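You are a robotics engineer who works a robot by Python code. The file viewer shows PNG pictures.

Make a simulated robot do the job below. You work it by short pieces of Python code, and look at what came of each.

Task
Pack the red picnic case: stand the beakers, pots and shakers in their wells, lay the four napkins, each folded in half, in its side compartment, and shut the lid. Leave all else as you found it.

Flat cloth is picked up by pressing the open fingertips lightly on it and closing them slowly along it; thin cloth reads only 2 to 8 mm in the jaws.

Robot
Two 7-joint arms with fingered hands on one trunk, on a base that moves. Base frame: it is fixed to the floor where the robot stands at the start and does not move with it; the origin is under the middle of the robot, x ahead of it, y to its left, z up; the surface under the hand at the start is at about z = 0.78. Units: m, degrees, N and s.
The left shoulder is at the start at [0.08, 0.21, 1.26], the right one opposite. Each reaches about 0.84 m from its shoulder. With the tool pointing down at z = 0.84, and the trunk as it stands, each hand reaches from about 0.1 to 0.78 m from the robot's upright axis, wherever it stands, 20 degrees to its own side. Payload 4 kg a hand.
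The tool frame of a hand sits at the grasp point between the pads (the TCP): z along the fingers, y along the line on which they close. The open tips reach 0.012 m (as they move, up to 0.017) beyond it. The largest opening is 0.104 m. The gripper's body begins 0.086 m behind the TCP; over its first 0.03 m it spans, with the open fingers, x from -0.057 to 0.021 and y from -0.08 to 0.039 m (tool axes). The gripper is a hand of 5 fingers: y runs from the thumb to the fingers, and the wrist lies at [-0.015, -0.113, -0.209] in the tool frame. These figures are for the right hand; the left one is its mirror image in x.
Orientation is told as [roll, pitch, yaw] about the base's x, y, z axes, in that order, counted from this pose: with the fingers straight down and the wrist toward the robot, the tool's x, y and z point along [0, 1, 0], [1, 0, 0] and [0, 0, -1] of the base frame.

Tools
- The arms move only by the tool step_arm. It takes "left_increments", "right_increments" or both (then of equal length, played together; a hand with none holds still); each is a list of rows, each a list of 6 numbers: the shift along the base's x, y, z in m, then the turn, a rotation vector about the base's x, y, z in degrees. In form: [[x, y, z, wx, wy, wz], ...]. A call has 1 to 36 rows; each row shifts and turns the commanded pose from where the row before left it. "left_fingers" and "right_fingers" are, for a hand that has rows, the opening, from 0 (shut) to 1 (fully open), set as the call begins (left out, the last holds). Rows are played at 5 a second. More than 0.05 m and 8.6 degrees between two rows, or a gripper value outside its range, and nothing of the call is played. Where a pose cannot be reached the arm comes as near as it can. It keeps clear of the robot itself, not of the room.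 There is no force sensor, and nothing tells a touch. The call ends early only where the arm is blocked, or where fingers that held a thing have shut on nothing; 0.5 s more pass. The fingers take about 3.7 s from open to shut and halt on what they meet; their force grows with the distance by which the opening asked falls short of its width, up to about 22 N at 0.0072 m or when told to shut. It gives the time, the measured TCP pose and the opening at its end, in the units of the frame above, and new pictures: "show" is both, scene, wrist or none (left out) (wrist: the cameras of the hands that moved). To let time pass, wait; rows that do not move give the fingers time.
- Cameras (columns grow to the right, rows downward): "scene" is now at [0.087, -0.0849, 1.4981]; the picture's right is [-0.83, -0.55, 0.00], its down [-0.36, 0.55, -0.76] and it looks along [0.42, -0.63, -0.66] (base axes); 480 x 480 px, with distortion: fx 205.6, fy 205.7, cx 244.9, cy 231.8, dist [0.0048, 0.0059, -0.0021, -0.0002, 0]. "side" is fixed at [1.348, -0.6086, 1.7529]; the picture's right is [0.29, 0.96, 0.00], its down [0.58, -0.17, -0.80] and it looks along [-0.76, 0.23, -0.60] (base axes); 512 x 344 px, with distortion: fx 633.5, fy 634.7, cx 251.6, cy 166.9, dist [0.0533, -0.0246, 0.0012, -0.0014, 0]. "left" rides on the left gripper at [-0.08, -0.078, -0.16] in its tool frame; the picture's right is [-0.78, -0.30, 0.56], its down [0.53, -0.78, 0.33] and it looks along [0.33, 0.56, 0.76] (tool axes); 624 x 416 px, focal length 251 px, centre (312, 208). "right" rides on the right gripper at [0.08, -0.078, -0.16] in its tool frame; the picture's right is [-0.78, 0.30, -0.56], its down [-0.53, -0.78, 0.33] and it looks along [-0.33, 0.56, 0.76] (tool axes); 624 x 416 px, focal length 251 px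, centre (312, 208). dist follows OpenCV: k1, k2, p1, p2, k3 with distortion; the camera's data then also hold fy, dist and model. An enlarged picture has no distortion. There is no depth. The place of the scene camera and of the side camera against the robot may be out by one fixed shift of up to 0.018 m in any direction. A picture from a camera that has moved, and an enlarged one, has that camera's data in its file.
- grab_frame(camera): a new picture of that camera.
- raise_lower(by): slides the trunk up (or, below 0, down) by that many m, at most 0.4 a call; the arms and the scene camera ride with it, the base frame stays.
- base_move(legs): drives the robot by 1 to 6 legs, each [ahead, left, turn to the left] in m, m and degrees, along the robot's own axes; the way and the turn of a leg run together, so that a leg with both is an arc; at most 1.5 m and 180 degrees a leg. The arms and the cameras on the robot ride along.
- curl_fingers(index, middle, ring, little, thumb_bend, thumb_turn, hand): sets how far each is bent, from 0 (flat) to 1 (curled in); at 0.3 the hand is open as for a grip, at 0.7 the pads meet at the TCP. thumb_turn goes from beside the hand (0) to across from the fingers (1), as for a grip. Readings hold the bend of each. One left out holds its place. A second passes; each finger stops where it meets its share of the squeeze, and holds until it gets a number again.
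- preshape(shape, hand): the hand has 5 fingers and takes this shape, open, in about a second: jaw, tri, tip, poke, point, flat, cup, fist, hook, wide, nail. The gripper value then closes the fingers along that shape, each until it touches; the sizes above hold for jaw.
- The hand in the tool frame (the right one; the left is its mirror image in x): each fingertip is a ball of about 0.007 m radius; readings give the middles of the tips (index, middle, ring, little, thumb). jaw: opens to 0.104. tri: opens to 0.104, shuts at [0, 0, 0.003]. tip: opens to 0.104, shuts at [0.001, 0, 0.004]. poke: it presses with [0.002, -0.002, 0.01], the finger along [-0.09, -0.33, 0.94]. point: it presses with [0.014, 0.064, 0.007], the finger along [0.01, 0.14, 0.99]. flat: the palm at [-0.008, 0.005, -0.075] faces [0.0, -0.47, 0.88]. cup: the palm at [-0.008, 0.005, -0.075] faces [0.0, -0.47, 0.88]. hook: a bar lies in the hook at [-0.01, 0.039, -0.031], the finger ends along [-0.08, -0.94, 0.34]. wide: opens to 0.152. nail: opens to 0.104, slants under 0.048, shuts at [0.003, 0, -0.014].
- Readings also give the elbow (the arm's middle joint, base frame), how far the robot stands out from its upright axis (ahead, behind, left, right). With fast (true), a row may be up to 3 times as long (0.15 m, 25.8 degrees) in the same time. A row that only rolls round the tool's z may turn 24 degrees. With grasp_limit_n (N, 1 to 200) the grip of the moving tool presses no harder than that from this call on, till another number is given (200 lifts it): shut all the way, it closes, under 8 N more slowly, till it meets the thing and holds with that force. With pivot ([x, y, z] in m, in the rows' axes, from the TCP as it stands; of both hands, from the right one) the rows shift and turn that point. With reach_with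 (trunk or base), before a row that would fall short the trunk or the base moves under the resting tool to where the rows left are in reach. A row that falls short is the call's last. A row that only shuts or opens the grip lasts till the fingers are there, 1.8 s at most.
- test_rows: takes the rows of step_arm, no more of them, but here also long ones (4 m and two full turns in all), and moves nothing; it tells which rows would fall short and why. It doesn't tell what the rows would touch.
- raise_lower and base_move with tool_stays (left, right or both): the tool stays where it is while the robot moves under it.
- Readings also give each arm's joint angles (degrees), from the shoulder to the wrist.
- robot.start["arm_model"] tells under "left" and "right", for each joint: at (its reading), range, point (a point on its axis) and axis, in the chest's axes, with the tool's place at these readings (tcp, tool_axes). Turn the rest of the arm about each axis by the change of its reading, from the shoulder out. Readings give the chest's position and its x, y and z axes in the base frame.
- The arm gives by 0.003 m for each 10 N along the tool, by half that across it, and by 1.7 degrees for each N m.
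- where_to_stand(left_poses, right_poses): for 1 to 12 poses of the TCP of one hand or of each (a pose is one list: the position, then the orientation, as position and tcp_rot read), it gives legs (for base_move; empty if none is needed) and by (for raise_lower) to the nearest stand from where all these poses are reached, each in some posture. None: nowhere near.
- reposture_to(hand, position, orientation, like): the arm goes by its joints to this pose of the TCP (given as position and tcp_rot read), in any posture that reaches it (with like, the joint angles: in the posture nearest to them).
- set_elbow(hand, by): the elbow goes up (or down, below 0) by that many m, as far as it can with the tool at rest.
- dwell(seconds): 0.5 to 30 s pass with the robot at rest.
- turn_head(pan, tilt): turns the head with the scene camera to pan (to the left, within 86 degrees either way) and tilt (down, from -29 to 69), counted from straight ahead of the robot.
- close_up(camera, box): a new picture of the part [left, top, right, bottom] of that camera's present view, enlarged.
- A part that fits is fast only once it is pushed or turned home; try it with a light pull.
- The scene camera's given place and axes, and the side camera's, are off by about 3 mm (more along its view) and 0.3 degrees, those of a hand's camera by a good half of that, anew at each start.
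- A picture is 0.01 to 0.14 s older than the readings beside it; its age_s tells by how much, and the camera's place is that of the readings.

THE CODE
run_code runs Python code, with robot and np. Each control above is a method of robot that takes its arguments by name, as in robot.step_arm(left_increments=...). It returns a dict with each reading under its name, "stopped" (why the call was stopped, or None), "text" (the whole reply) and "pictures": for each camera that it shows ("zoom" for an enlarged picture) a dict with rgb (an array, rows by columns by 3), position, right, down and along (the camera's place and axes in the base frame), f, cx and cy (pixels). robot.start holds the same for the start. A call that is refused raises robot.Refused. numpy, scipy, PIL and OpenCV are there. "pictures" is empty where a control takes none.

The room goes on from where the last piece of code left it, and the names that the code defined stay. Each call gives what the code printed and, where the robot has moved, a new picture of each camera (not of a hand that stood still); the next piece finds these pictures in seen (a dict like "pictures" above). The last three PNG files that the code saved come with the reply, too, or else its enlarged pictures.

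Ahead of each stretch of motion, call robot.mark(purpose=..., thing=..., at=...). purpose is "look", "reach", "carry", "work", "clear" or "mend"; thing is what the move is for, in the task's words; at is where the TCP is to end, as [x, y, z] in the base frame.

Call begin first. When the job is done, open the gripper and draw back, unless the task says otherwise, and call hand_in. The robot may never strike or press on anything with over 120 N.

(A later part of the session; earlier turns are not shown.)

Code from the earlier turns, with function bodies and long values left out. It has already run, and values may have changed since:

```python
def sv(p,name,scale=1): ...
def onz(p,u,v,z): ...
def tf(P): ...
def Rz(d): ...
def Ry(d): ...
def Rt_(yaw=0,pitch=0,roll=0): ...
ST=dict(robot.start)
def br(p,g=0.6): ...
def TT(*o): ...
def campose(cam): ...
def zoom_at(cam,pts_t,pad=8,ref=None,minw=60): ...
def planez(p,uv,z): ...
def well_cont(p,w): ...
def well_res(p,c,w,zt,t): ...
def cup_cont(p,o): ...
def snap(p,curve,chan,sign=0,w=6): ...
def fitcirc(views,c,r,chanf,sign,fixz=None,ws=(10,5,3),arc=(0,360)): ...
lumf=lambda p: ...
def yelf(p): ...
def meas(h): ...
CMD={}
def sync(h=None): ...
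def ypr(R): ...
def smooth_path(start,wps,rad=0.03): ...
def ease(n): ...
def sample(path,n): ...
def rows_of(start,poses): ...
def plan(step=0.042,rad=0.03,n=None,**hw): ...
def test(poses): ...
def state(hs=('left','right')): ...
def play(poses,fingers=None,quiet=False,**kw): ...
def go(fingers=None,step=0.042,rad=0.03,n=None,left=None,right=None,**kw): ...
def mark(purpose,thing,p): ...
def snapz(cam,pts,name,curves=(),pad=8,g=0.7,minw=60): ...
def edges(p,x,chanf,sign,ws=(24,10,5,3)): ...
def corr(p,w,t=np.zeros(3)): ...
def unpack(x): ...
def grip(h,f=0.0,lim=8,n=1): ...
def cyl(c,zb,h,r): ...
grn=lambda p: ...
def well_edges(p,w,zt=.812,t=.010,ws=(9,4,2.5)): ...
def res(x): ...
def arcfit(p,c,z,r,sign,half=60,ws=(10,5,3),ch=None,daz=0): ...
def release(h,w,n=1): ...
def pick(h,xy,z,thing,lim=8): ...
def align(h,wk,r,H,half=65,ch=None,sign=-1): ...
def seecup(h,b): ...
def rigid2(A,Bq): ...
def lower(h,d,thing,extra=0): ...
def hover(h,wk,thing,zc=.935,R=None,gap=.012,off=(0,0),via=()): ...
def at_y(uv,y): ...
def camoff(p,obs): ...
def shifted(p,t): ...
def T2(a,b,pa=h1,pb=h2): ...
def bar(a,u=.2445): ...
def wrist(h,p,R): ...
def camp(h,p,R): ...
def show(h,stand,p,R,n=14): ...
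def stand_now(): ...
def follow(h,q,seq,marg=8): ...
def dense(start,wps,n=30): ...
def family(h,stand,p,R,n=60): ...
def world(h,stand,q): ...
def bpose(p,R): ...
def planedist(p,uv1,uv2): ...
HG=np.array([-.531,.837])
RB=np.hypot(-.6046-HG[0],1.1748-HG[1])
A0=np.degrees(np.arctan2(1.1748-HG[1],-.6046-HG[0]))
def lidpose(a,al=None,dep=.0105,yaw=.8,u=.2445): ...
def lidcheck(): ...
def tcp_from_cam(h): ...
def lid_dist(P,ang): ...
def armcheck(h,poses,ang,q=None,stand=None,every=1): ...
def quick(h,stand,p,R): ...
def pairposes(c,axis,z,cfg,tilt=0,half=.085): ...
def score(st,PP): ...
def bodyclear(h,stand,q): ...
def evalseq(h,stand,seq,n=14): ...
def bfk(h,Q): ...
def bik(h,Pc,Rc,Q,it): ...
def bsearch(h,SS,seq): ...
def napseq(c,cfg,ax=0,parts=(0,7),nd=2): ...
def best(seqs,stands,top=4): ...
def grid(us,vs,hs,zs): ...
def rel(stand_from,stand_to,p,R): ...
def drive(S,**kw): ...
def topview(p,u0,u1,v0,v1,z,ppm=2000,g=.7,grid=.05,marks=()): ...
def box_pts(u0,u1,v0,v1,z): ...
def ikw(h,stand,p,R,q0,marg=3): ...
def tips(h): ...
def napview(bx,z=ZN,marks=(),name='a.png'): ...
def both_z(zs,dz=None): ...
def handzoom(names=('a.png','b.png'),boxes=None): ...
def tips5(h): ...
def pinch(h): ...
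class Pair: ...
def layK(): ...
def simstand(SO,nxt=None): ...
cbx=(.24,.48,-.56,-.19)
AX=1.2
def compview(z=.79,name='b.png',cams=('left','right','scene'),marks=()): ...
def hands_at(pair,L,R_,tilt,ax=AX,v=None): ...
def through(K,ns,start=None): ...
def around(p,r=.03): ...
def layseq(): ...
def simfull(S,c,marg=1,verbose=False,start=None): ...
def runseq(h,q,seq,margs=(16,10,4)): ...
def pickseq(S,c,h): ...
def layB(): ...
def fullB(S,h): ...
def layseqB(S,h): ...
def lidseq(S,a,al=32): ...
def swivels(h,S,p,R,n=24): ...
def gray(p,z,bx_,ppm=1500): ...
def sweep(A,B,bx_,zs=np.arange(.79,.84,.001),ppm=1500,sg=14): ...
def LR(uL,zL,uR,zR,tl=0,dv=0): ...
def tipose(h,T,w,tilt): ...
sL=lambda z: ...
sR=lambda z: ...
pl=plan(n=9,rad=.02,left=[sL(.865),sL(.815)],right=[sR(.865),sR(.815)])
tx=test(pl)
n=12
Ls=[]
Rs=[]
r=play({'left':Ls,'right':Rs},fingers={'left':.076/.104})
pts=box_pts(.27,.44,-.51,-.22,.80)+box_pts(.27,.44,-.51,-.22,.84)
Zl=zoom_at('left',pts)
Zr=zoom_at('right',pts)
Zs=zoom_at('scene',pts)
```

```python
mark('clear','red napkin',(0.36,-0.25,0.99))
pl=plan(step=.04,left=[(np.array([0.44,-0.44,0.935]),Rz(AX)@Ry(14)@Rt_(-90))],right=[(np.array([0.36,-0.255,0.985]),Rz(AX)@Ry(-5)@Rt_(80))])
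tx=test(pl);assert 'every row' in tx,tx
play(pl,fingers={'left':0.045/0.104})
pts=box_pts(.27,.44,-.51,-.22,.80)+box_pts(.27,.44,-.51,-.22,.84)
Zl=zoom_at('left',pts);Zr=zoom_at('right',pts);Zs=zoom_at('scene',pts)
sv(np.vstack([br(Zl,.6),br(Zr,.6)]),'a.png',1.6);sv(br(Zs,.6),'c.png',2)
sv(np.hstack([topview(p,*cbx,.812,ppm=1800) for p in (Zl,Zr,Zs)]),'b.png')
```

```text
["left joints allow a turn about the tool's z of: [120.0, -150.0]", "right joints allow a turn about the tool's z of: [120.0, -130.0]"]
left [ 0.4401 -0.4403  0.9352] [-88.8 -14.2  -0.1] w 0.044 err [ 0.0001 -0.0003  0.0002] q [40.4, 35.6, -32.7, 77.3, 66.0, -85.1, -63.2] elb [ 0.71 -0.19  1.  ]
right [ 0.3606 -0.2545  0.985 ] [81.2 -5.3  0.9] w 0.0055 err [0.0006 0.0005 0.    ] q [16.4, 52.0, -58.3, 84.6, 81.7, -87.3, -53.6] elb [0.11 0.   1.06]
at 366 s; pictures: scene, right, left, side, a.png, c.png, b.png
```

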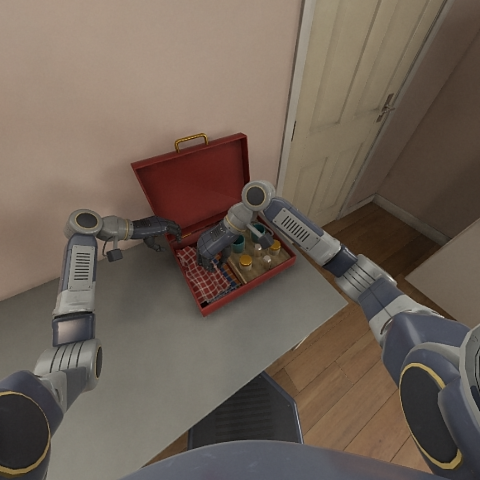

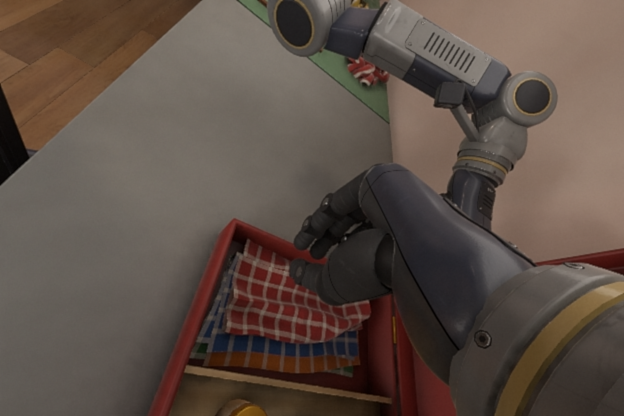

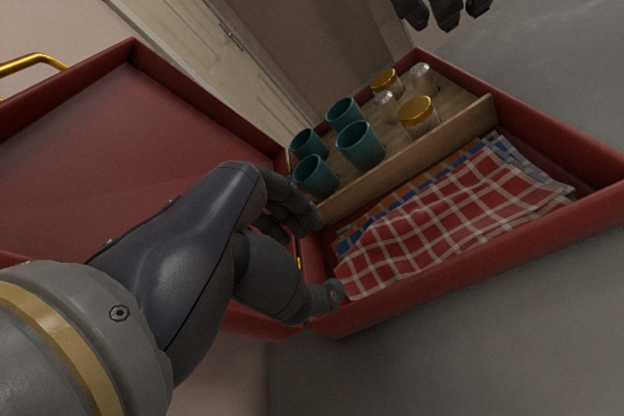

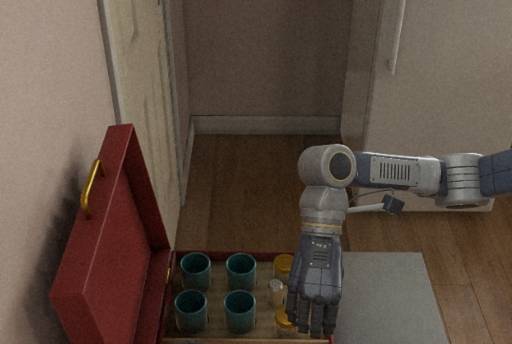

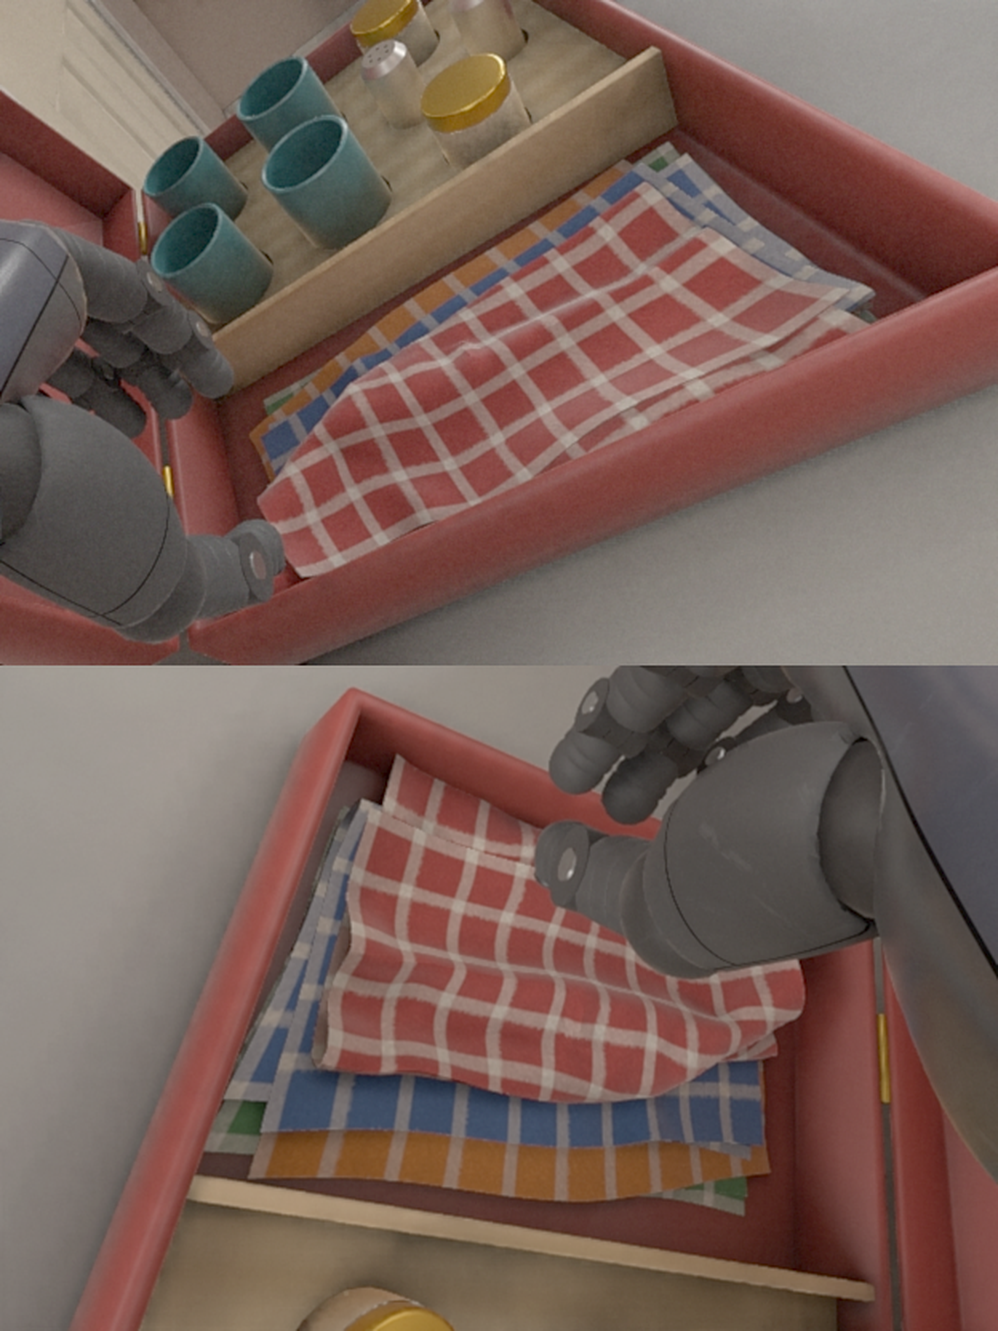

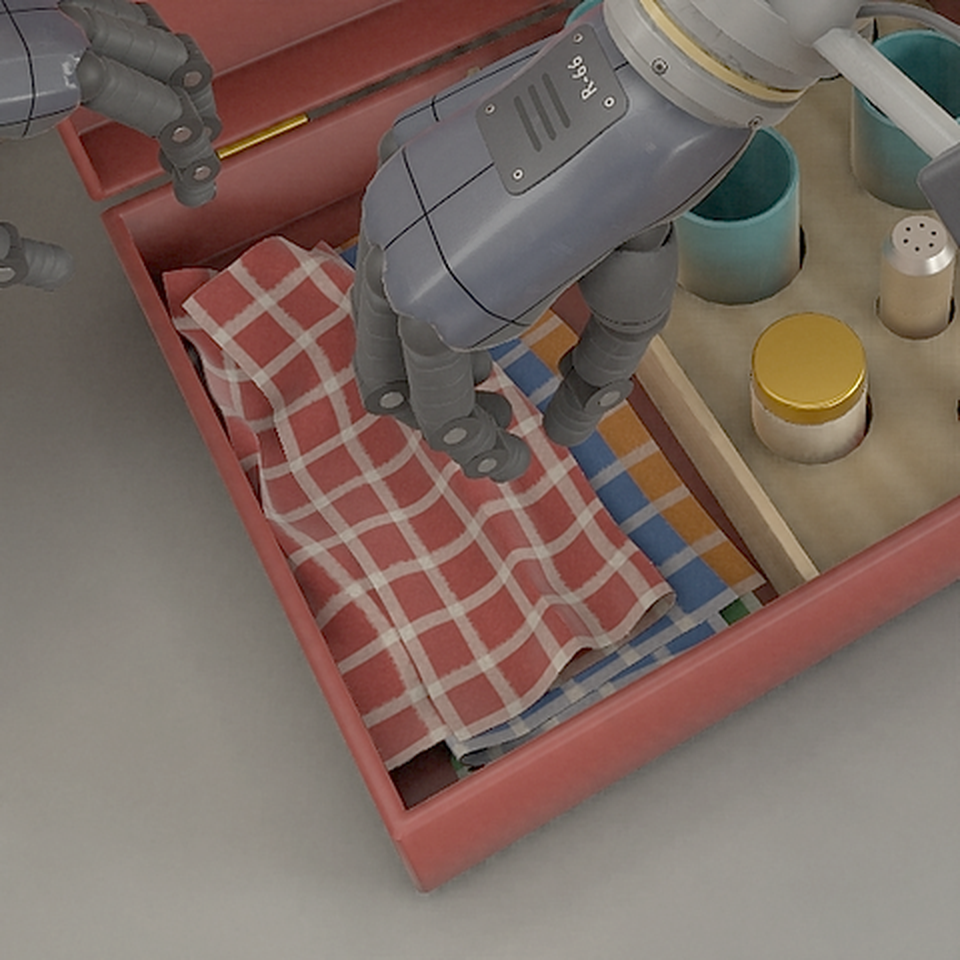

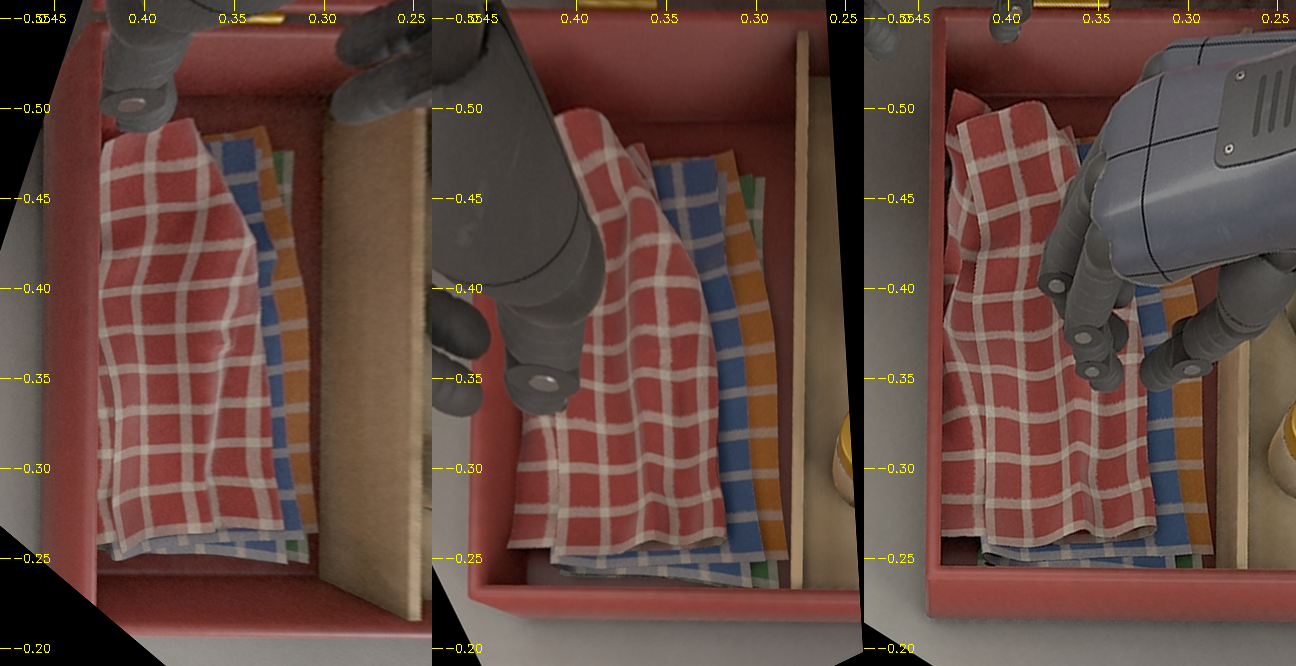

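```python
import inspect
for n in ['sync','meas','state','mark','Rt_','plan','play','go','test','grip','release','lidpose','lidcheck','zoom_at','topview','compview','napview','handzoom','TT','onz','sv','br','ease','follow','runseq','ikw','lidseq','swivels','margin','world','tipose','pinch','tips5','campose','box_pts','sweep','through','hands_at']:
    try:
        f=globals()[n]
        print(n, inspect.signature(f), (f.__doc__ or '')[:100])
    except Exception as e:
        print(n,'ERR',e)
print(ST)
state()
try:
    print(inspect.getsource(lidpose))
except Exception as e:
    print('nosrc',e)
print(HG,RB,A0)
```

```text
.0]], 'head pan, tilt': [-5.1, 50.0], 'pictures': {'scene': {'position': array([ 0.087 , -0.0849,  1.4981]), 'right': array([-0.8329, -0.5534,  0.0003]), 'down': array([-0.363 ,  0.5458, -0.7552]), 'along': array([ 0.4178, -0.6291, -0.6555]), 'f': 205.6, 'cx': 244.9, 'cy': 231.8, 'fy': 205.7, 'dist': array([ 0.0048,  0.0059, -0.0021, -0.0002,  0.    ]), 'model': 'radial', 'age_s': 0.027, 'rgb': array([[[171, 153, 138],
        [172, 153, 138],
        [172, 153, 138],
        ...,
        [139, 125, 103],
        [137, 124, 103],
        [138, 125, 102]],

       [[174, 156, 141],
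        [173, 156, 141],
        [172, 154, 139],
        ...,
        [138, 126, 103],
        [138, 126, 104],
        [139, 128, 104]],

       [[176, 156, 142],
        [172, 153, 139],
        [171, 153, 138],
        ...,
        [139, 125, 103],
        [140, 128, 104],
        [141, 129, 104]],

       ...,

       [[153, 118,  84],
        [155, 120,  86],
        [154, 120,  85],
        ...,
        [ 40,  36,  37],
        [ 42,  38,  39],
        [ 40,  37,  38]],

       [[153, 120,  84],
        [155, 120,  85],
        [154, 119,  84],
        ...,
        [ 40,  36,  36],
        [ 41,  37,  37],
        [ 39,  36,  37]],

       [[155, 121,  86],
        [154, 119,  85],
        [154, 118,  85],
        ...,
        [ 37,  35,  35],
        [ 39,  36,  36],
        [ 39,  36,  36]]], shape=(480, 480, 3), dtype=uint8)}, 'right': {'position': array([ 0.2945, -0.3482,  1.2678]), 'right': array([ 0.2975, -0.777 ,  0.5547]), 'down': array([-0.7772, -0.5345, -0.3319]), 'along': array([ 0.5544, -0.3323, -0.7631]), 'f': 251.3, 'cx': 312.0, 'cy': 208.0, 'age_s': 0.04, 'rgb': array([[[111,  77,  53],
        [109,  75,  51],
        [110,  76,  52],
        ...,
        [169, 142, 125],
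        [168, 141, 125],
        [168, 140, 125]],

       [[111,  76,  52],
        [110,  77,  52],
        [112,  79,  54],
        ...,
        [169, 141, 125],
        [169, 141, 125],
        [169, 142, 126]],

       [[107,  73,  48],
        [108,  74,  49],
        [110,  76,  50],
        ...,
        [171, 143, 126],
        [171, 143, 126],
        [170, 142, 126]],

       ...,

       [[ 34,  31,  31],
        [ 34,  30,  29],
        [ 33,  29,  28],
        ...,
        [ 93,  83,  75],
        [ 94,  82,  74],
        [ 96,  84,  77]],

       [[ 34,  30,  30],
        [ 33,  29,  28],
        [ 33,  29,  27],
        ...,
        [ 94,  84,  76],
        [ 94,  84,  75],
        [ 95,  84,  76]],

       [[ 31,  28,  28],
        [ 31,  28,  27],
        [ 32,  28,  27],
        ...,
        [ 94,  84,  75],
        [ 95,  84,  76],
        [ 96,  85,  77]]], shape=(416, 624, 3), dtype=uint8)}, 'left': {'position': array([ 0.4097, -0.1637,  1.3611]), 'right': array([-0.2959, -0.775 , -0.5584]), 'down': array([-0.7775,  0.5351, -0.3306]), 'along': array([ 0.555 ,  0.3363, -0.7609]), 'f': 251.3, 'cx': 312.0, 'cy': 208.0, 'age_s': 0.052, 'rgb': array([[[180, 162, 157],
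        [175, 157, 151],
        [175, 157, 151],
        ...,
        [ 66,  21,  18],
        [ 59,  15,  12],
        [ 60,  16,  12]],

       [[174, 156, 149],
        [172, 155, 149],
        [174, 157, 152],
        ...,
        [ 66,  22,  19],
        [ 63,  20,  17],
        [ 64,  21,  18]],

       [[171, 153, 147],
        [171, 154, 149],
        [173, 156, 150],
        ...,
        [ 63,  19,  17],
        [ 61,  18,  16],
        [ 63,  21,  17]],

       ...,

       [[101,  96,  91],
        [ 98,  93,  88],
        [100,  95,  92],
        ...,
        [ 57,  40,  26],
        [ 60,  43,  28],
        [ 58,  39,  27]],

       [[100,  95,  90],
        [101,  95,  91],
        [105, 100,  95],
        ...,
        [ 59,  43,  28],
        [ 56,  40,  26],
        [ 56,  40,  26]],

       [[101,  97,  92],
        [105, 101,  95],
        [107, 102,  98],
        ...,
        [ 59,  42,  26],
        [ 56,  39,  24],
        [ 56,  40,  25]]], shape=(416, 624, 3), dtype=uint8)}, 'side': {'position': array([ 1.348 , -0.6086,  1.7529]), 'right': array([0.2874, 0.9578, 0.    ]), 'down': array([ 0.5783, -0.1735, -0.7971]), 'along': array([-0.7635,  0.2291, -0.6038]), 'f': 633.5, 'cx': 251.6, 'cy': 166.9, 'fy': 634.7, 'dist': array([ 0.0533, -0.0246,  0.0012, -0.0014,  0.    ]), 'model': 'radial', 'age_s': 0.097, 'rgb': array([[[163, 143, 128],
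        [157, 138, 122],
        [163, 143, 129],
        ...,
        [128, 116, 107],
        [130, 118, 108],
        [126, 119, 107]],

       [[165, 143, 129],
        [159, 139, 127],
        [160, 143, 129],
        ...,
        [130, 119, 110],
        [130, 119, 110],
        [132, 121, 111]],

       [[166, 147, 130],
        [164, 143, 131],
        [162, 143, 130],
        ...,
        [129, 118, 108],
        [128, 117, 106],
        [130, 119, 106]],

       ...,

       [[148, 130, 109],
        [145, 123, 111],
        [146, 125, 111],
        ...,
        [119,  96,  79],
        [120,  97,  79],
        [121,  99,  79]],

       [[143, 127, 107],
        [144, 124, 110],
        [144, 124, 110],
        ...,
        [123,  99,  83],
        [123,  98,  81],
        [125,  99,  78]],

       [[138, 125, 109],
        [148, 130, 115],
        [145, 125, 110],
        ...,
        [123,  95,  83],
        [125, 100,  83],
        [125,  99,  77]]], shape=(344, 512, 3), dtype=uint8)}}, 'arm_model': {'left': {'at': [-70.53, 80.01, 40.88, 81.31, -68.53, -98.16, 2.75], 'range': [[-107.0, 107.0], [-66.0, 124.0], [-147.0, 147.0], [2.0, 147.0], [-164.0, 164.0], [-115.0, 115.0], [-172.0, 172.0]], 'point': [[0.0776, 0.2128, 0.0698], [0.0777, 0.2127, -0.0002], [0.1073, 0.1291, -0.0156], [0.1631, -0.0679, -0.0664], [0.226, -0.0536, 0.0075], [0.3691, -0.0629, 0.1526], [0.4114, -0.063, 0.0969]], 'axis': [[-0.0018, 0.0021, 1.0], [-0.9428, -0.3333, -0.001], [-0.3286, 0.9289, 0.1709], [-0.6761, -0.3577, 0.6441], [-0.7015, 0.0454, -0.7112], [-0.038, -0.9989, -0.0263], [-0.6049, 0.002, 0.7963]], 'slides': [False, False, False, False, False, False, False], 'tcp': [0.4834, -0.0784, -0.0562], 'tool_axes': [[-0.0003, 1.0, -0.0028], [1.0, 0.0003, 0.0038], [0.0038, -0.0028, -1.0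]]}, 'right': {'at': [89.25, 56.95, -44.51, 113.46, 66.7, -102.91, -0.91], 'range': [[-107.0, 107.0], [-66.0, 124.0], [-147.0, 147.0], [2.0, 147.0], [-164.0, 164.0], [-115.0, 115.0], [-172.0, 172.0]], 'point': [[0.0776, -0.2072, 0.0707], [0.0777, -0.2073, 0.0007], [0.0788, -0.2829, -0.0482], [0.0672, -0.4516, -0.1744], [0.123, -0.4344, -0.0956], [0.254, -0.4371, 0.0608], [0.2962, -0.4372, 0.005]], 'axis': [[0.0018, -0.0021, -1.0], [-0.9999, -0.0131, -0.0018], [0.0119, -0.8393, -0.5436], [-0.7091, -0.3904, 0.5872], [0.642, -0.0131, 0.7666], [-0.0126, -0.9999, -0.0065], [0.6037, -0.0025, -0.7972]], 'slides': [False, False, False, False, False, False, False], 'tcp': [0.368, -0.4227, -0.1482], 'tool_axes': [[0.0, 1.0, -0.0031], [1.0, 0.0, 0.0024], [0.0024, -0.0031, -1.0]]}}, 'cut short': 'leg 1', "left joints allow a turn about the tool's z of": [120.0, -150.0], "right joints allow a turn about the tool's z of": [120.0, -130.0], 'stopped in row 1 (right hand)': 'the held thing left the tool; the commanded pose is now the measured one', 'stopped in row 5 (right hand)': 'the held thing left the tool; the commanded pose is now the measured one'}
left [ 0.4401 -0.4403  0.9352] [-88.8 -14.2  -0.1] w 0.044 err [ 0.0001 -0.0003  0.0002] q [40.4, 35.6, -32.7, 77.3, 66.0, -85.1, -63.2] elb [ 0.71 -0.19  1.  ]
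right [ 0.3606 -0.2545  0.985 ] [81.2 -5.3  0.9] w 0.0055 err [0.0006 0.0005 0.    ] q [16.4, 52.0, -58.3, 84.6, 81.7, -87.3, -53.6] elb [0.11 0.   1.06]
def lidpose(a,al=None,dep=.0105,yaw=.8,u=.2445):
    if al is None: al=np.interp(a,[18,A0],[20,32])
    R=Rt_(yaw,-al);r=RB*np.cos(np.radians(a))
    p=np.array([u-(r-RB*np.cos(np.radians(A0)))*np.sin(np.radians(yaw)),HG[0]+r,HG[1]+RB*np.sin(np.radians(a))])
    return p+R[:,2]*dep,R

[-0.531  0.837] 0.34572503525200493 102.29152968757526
at 366 s; pictures: none, as the robot has not moved
```

```python
pts=box_pts(.26,.45,-.53,-.21,.79)+box_pts(.26,.45,-.53,-.21,.85)
S1=zoom_at('side',pts);S2=zoom_at('scene',pts)
sv(br(S1,.7),'a.png',1.8);sv(br(S2,.7),'b.png',1.8)
L=campose('left');Rr=campose('right')
sv(np.hstack([br(L),br(Rr)]),'c.png',1.4)
```

```text
at 366 s; pictures: a.png, b.png, c.png
```

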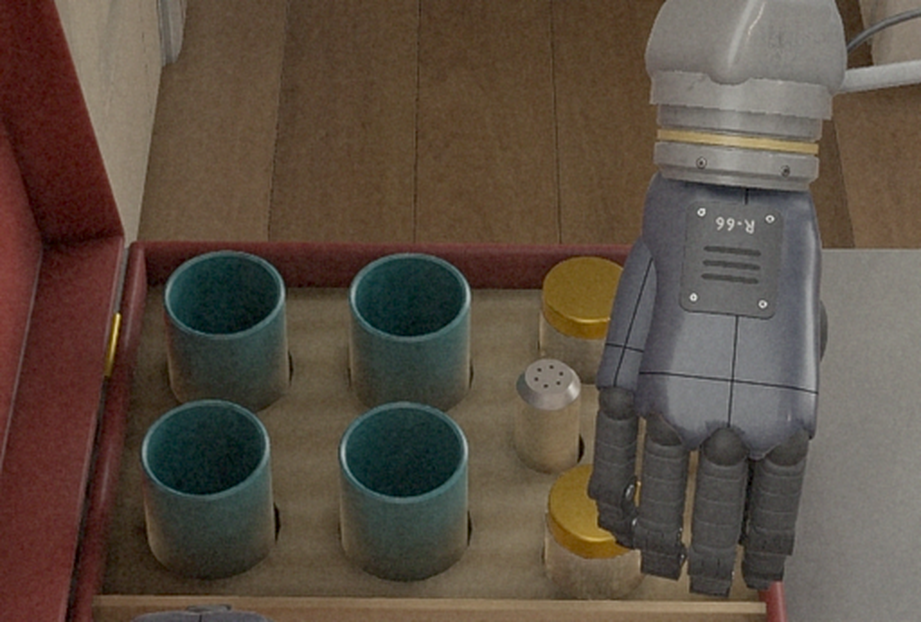

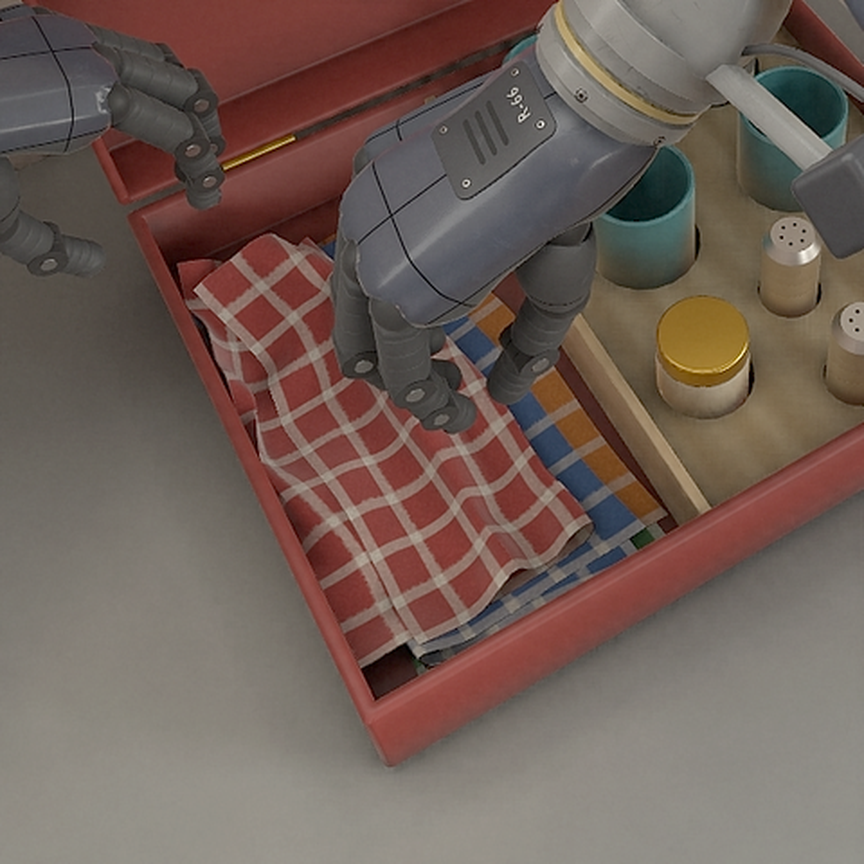

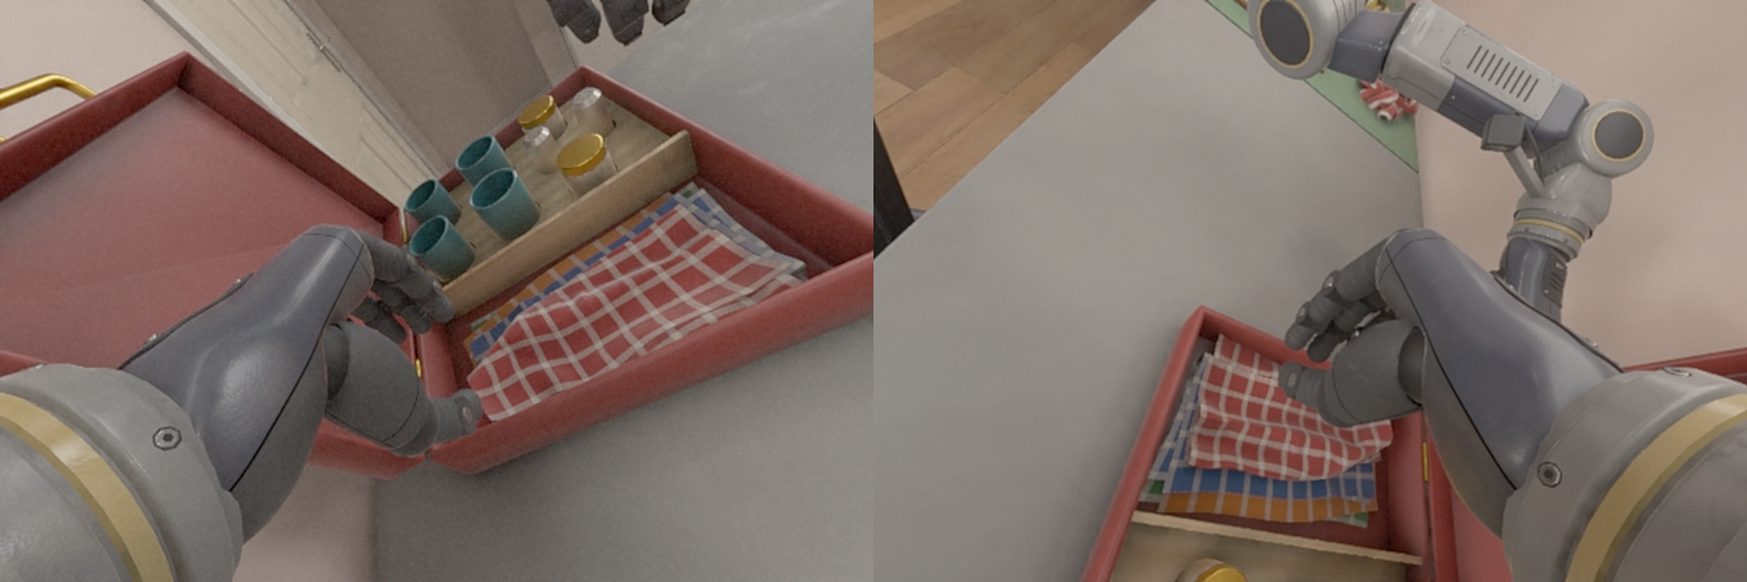

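```python
pts=box_pts(.28,.44,-.52,-.22,.80)+box_pts(.3,.44,-.5,-.24,.83)
ZL=zoom_at('left',pts);ZR=zoom_at('right',pts)
sv(br(ZL,.7),'a.png',1.8);sv(br(ZR,.7),'b.png',1.8)
compview(.81,'c.png')
```

```text
at 366 s; pictures: a.png, b.png, c.png
```

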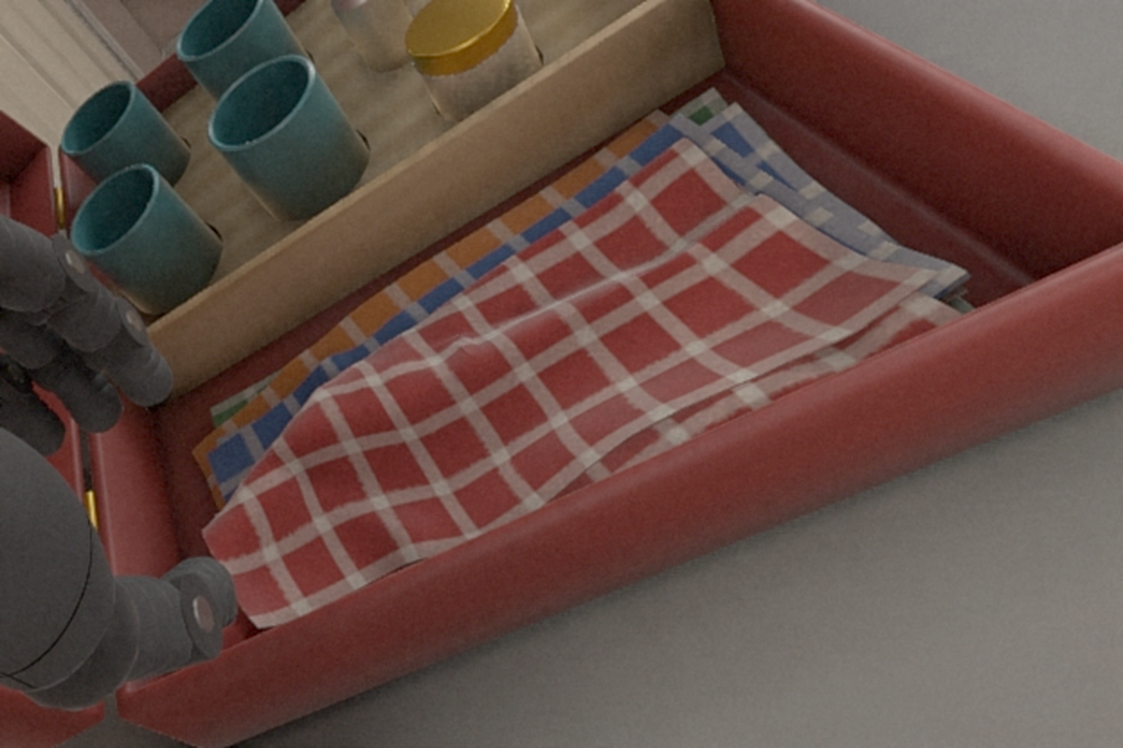

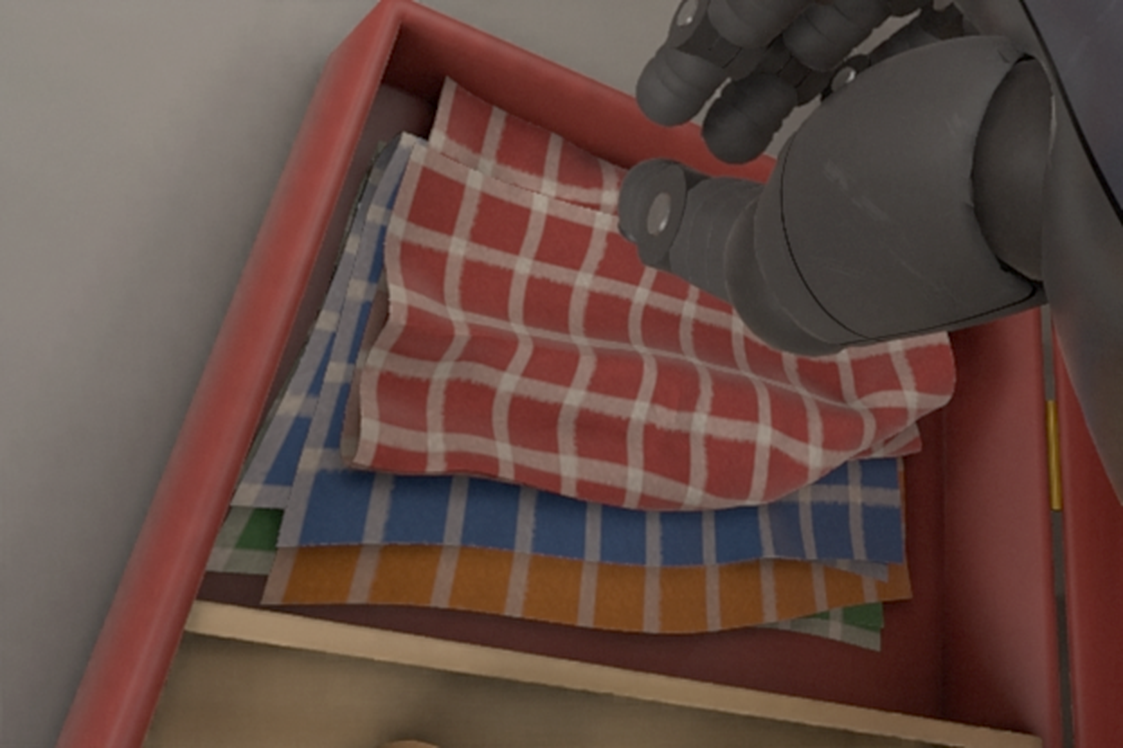

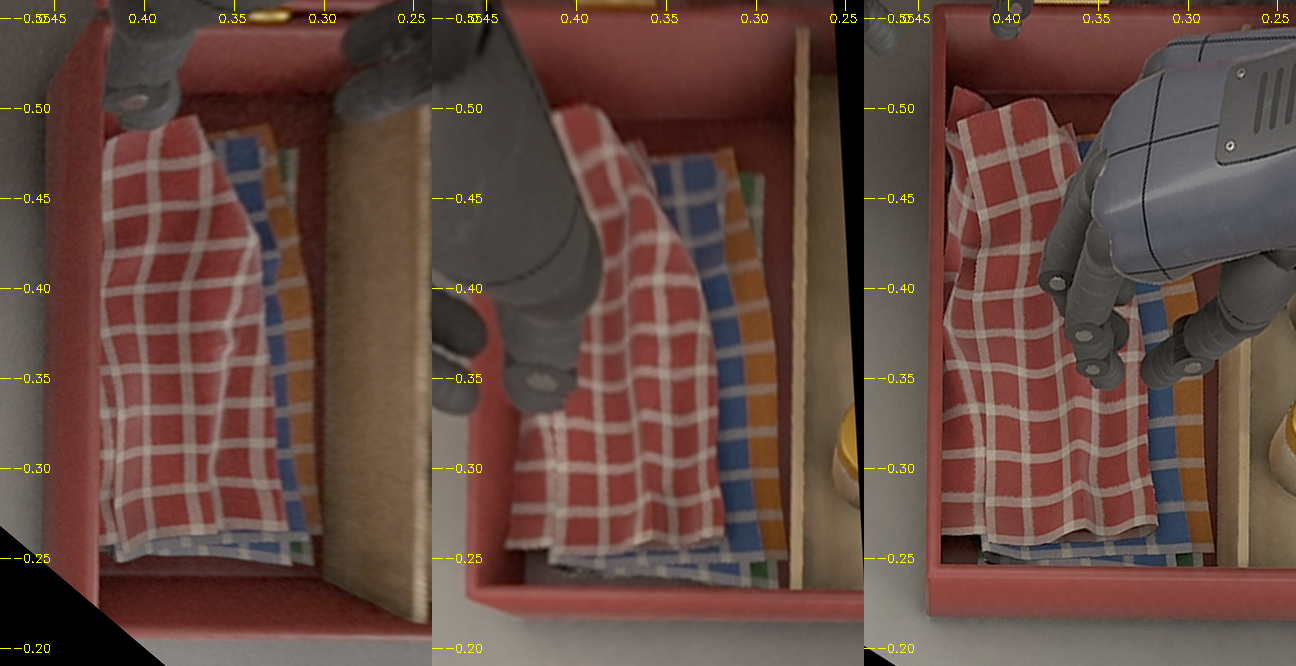

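```python
pts=box_pts(.33,.44,-.51,-.39,.80)+box_pts(.35,.44,-.5,-.40,.84)
ZL=zoom_at('left',pts,pad=2);ZR=zoom_at('right',pts,pad=2);ZS=zoom_at('scene',pts,pad=2,minw=50)
sv(br(ZL,.7),'a.png',2);sv(br(ZR,.7),'b.png',2);sv(br(ZS,.7),'c.png',2)
print(ZL['rgb'].shape,ZS['rgb'].shape)
```

```text
(416, 624, 3) (480, 480, 3)
at 366 s; pictures: a.png, b.png, c.png
```

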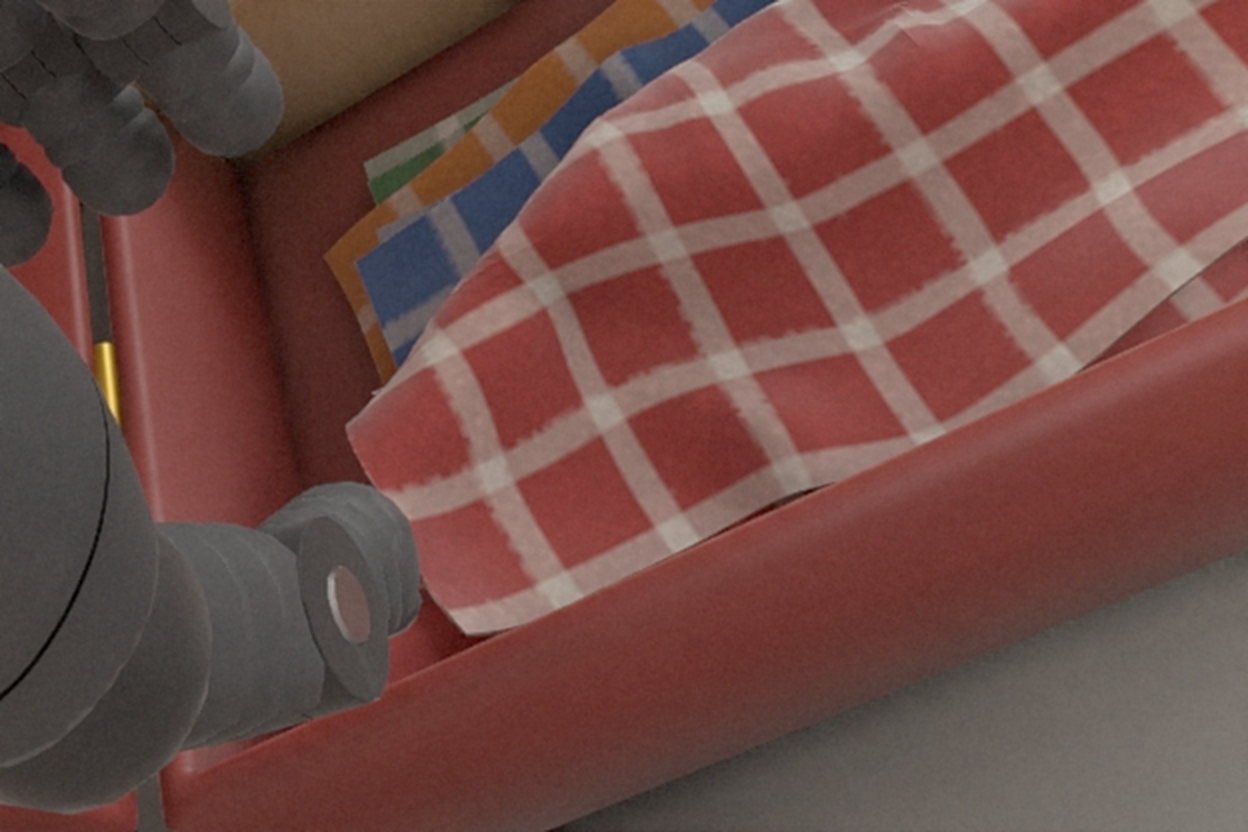

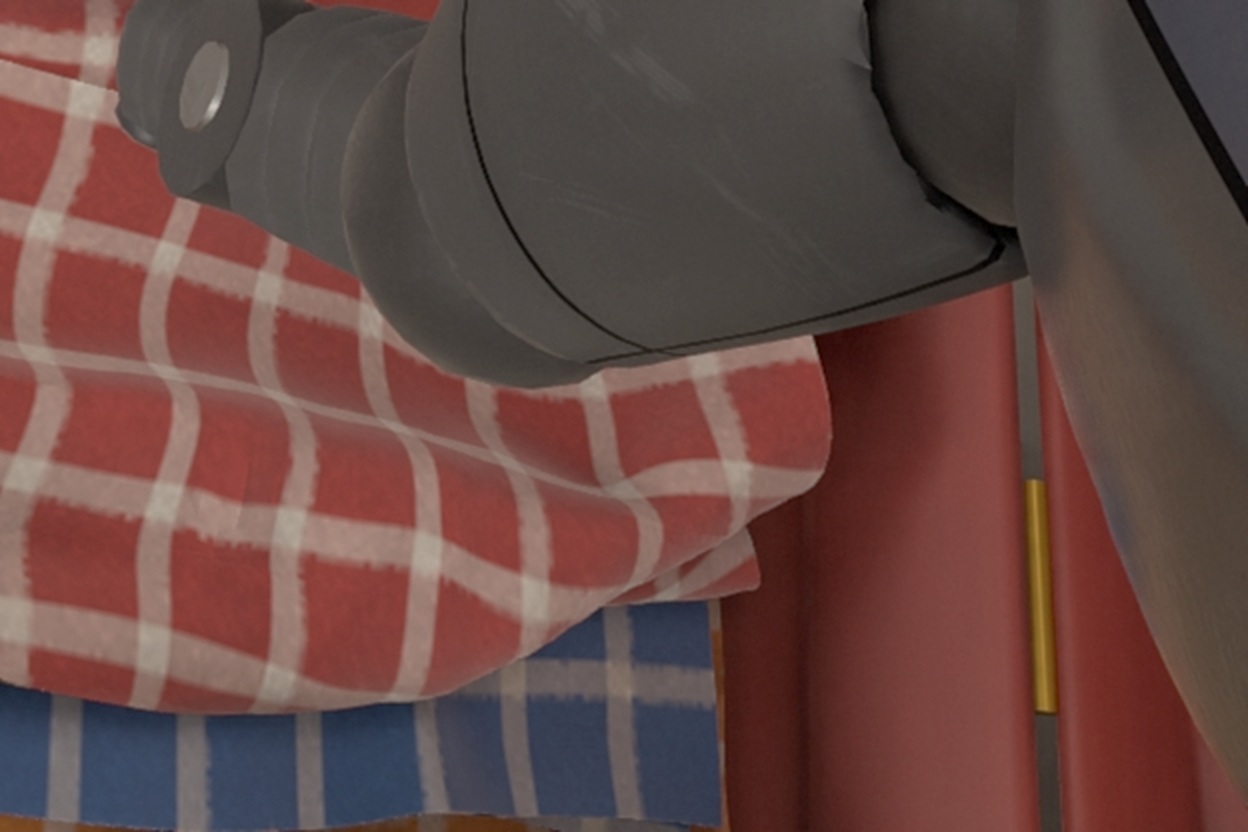

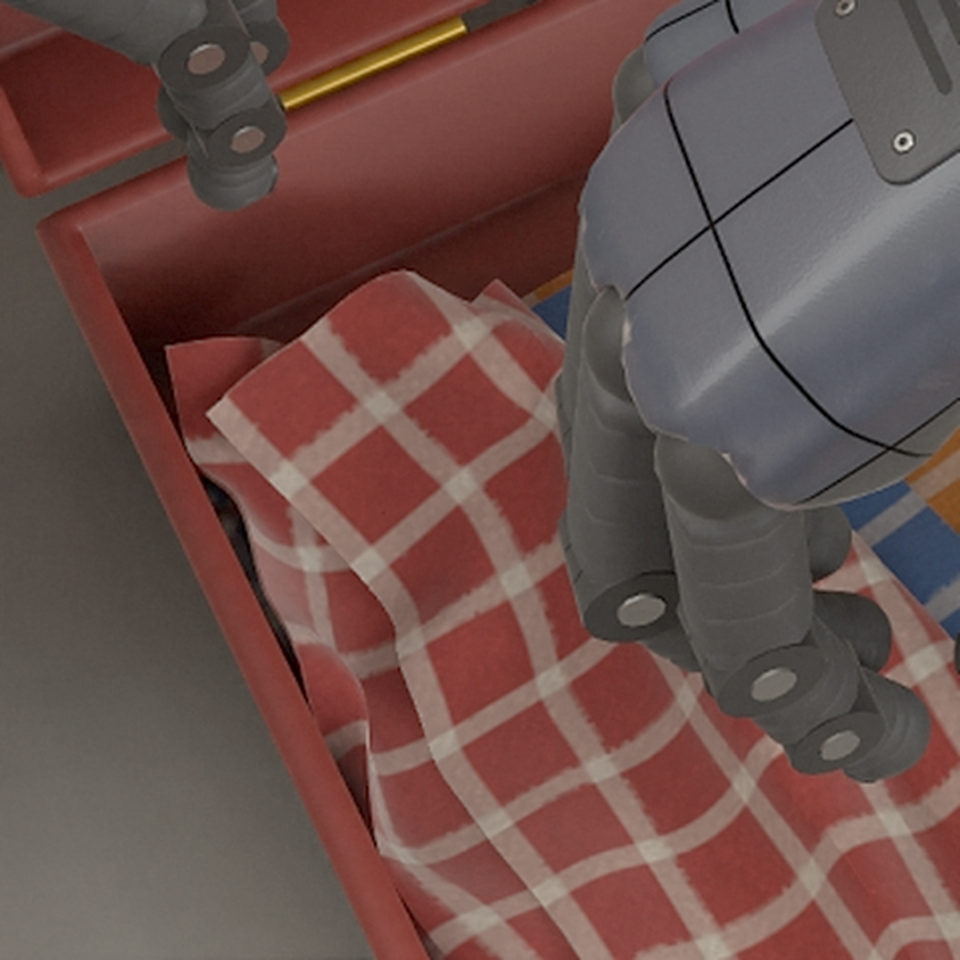

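```python
def t2(*o): 
    X,e=TT(*[(p,x/2,y/2) for p,x,y in o]);return np.round(X,3),np.round(e,4)
D={'top corner':[(ZL,470,634),(ZS,207,414)],'01':[(ZL,558,590),(ZS,290,480)],'02':[(ZL,678,533),(ZS,372,568)],
'11':[(ZL,492,475),(ZS,380,405),(ZR,708,365)],'12':[(ZL,603,412),(ZS,462,485)],'13':[(ZL,725,365),(ZS,515,578)],
'21':[(ZL,437,348),(ZS,468,332),(ZR,738,477)],'22':[(ZL,545,288),(ZR,620,492)],'23':[(ZL,667,243),(ZR,505,460)],
'33':[(ZL,600,135),(ZR,535,603)],'34':[(ZL,715,100),(ZR,427,552)],'foldc':[(ZS,497,280),(ZR,758,588),(ZL,373,393)],
'bluec':[(ZL,357,262),(ZR,722,828)],'24':[(ZL,790,217),(ZR,398,425)],'14':[(ZL,858,337),(ZR,372,322)],'35':[(ZL,845,60),(ZR,288,525)]}
for k,o in D.items(): print(k,*t2(*o))
```

```text
top corner [ 0.43  -0.473  0.83 ] [0.0023 0.0023]
01 [ 0.421 -0.463  0.813] [0.0019 0.0019]
02 [ 0.414 -0.444  0.8  ] [0.0019 0.0019]
11 [ 0.398 -0.467  0.815] [0.001  0.0031 0.0021]
12 [ 0.392 -0.447  0.808] [0.0021 0.0021]
13 [ 0.391 -0.425  0.802] [0.002 0.002]
21 [ 0.377 -0.466  0.825] [0.0009 0.0034 0.0025]
22 [ 0.371 -0.444  0.815] [0.0009 0.0009]
23 [ 0.372 -0.421  0.811] [0.001 0.001]
33 [ 0.348 -0.424  0.818] [0.0006 0.0006]
34 [ 0.352 -0.402  0.815] [0.0006 0.0006]
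foldc [ 0.365 -0.491  0.805] [0.0032 0.0023 0.001 ]
bluec [ 0.325 -0.491  0.793] [0.0006 0.0006]
24 [ 0.374 -0.402  0.804] [0.0003 0.0003]
14 [ 0.394 -0.402  0.792] [0.0004 0.0004]
35 [ 0.352 -0.38   0.807] [0.0007 0.0007]
at 366 s; pictures: none, as the robot has not moved
```

```python
print(np.round(tips5('left'),3));print(ST['left_fingertips'],AX)
for t in (-14,14): 
    p,R=tipose('left',(0.4,-.452,.81),.014,t);print(t,np.round(p,3),np.round(np.degrees(np.arccos((np.trace(R.T@CMD['left'][1])-1)/2)),1))
# far wall inner face
for x,y in [(82,232),(300,130)]: print(np.round(tf(onz(ZS,x/2,y/2,.837)),3))
```

```text
[[ 0.411 -0.435  0.938]
 [ 0.411 -0.452  0.939]
 [ 0.412 -0.469  0.943]
 [ 0.411 -0.483  0.955]
 [ 0.467 -0.439  0.926]]
[[-0.0059, 0.0289, 0.004], [0.011, 0.0296, 0.0037], [0.0277, 0.0294, -0.0004], [0.0418, 0.034, -0.0115], [-0.0005, -0.028, 0.0029]] 1.2
-14 [ 0.385 -0.452  0.808] 28.0
14 [ 0.386 -0.452  0.816] 0.0
[ 0.434 -0.526  0.837]
[ 0.388 -0.527  0.837]
at 366 s; pictures: none, as the robot has not moved
```

```python
sync()
Rp=Rz(AX)@Ry(0)@Rt_(-90)
P1=plan(step=.03,left=[((.398,-.452,.875),Rp),((.391,-.453,.846),Rp),((.379,-.453,.8105),Rp)],n=11,rad=.015)
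print(test(P1))
mark('work','red napkin',(.379,-.453,.8105))
play(P1,fingers={'left':.006/.104})
print(np.round(tips5('left'),3))
pts=box_pts(.30,.45,-.52,-.36,.80)+box_pts(.35,.44,-.5,-.40,.86)
sv(br(zoom_at('right',pts,pad=2),.7),'a.png',1.6);sv(br(zoom_at('scene',pts,pad=2),.7),'b.png',1.6)
```

```text
every row is in reach
left fingertips at the last pose, as now bent (base frame): [[0.721, -0.497, 0.806], [0.716, -0.513, 0.806], [0.711, -0.529, 0.81], [0.705, -0.542, 0.822], [0.775, -0.518, 0.807]]
["left joints allow a turn about the tool's z of: [40.0, -80.0]"]
left [ 0.3784 -0.4525  0.8099] [-89.1   0.3  -0.1] w 0.0055 err [-0.0006  0.0005 -0.0006] q [24.9, 40.3, -40.0, 53.6, 56.8, -67.6, -63.0] elb [ 0.66 -0.22  1.02]
[[ 0.368 -0.446  0.806]
 [ 0.369 -0.464  0.805]
 [ 0.368 -0.481  0.81 ]
 [ 0.367 -0.496  0.822]
 [ 0.39  -0.452  0.807]]
at 368 s; pictures: scene, left, side, a.png, b.png
```

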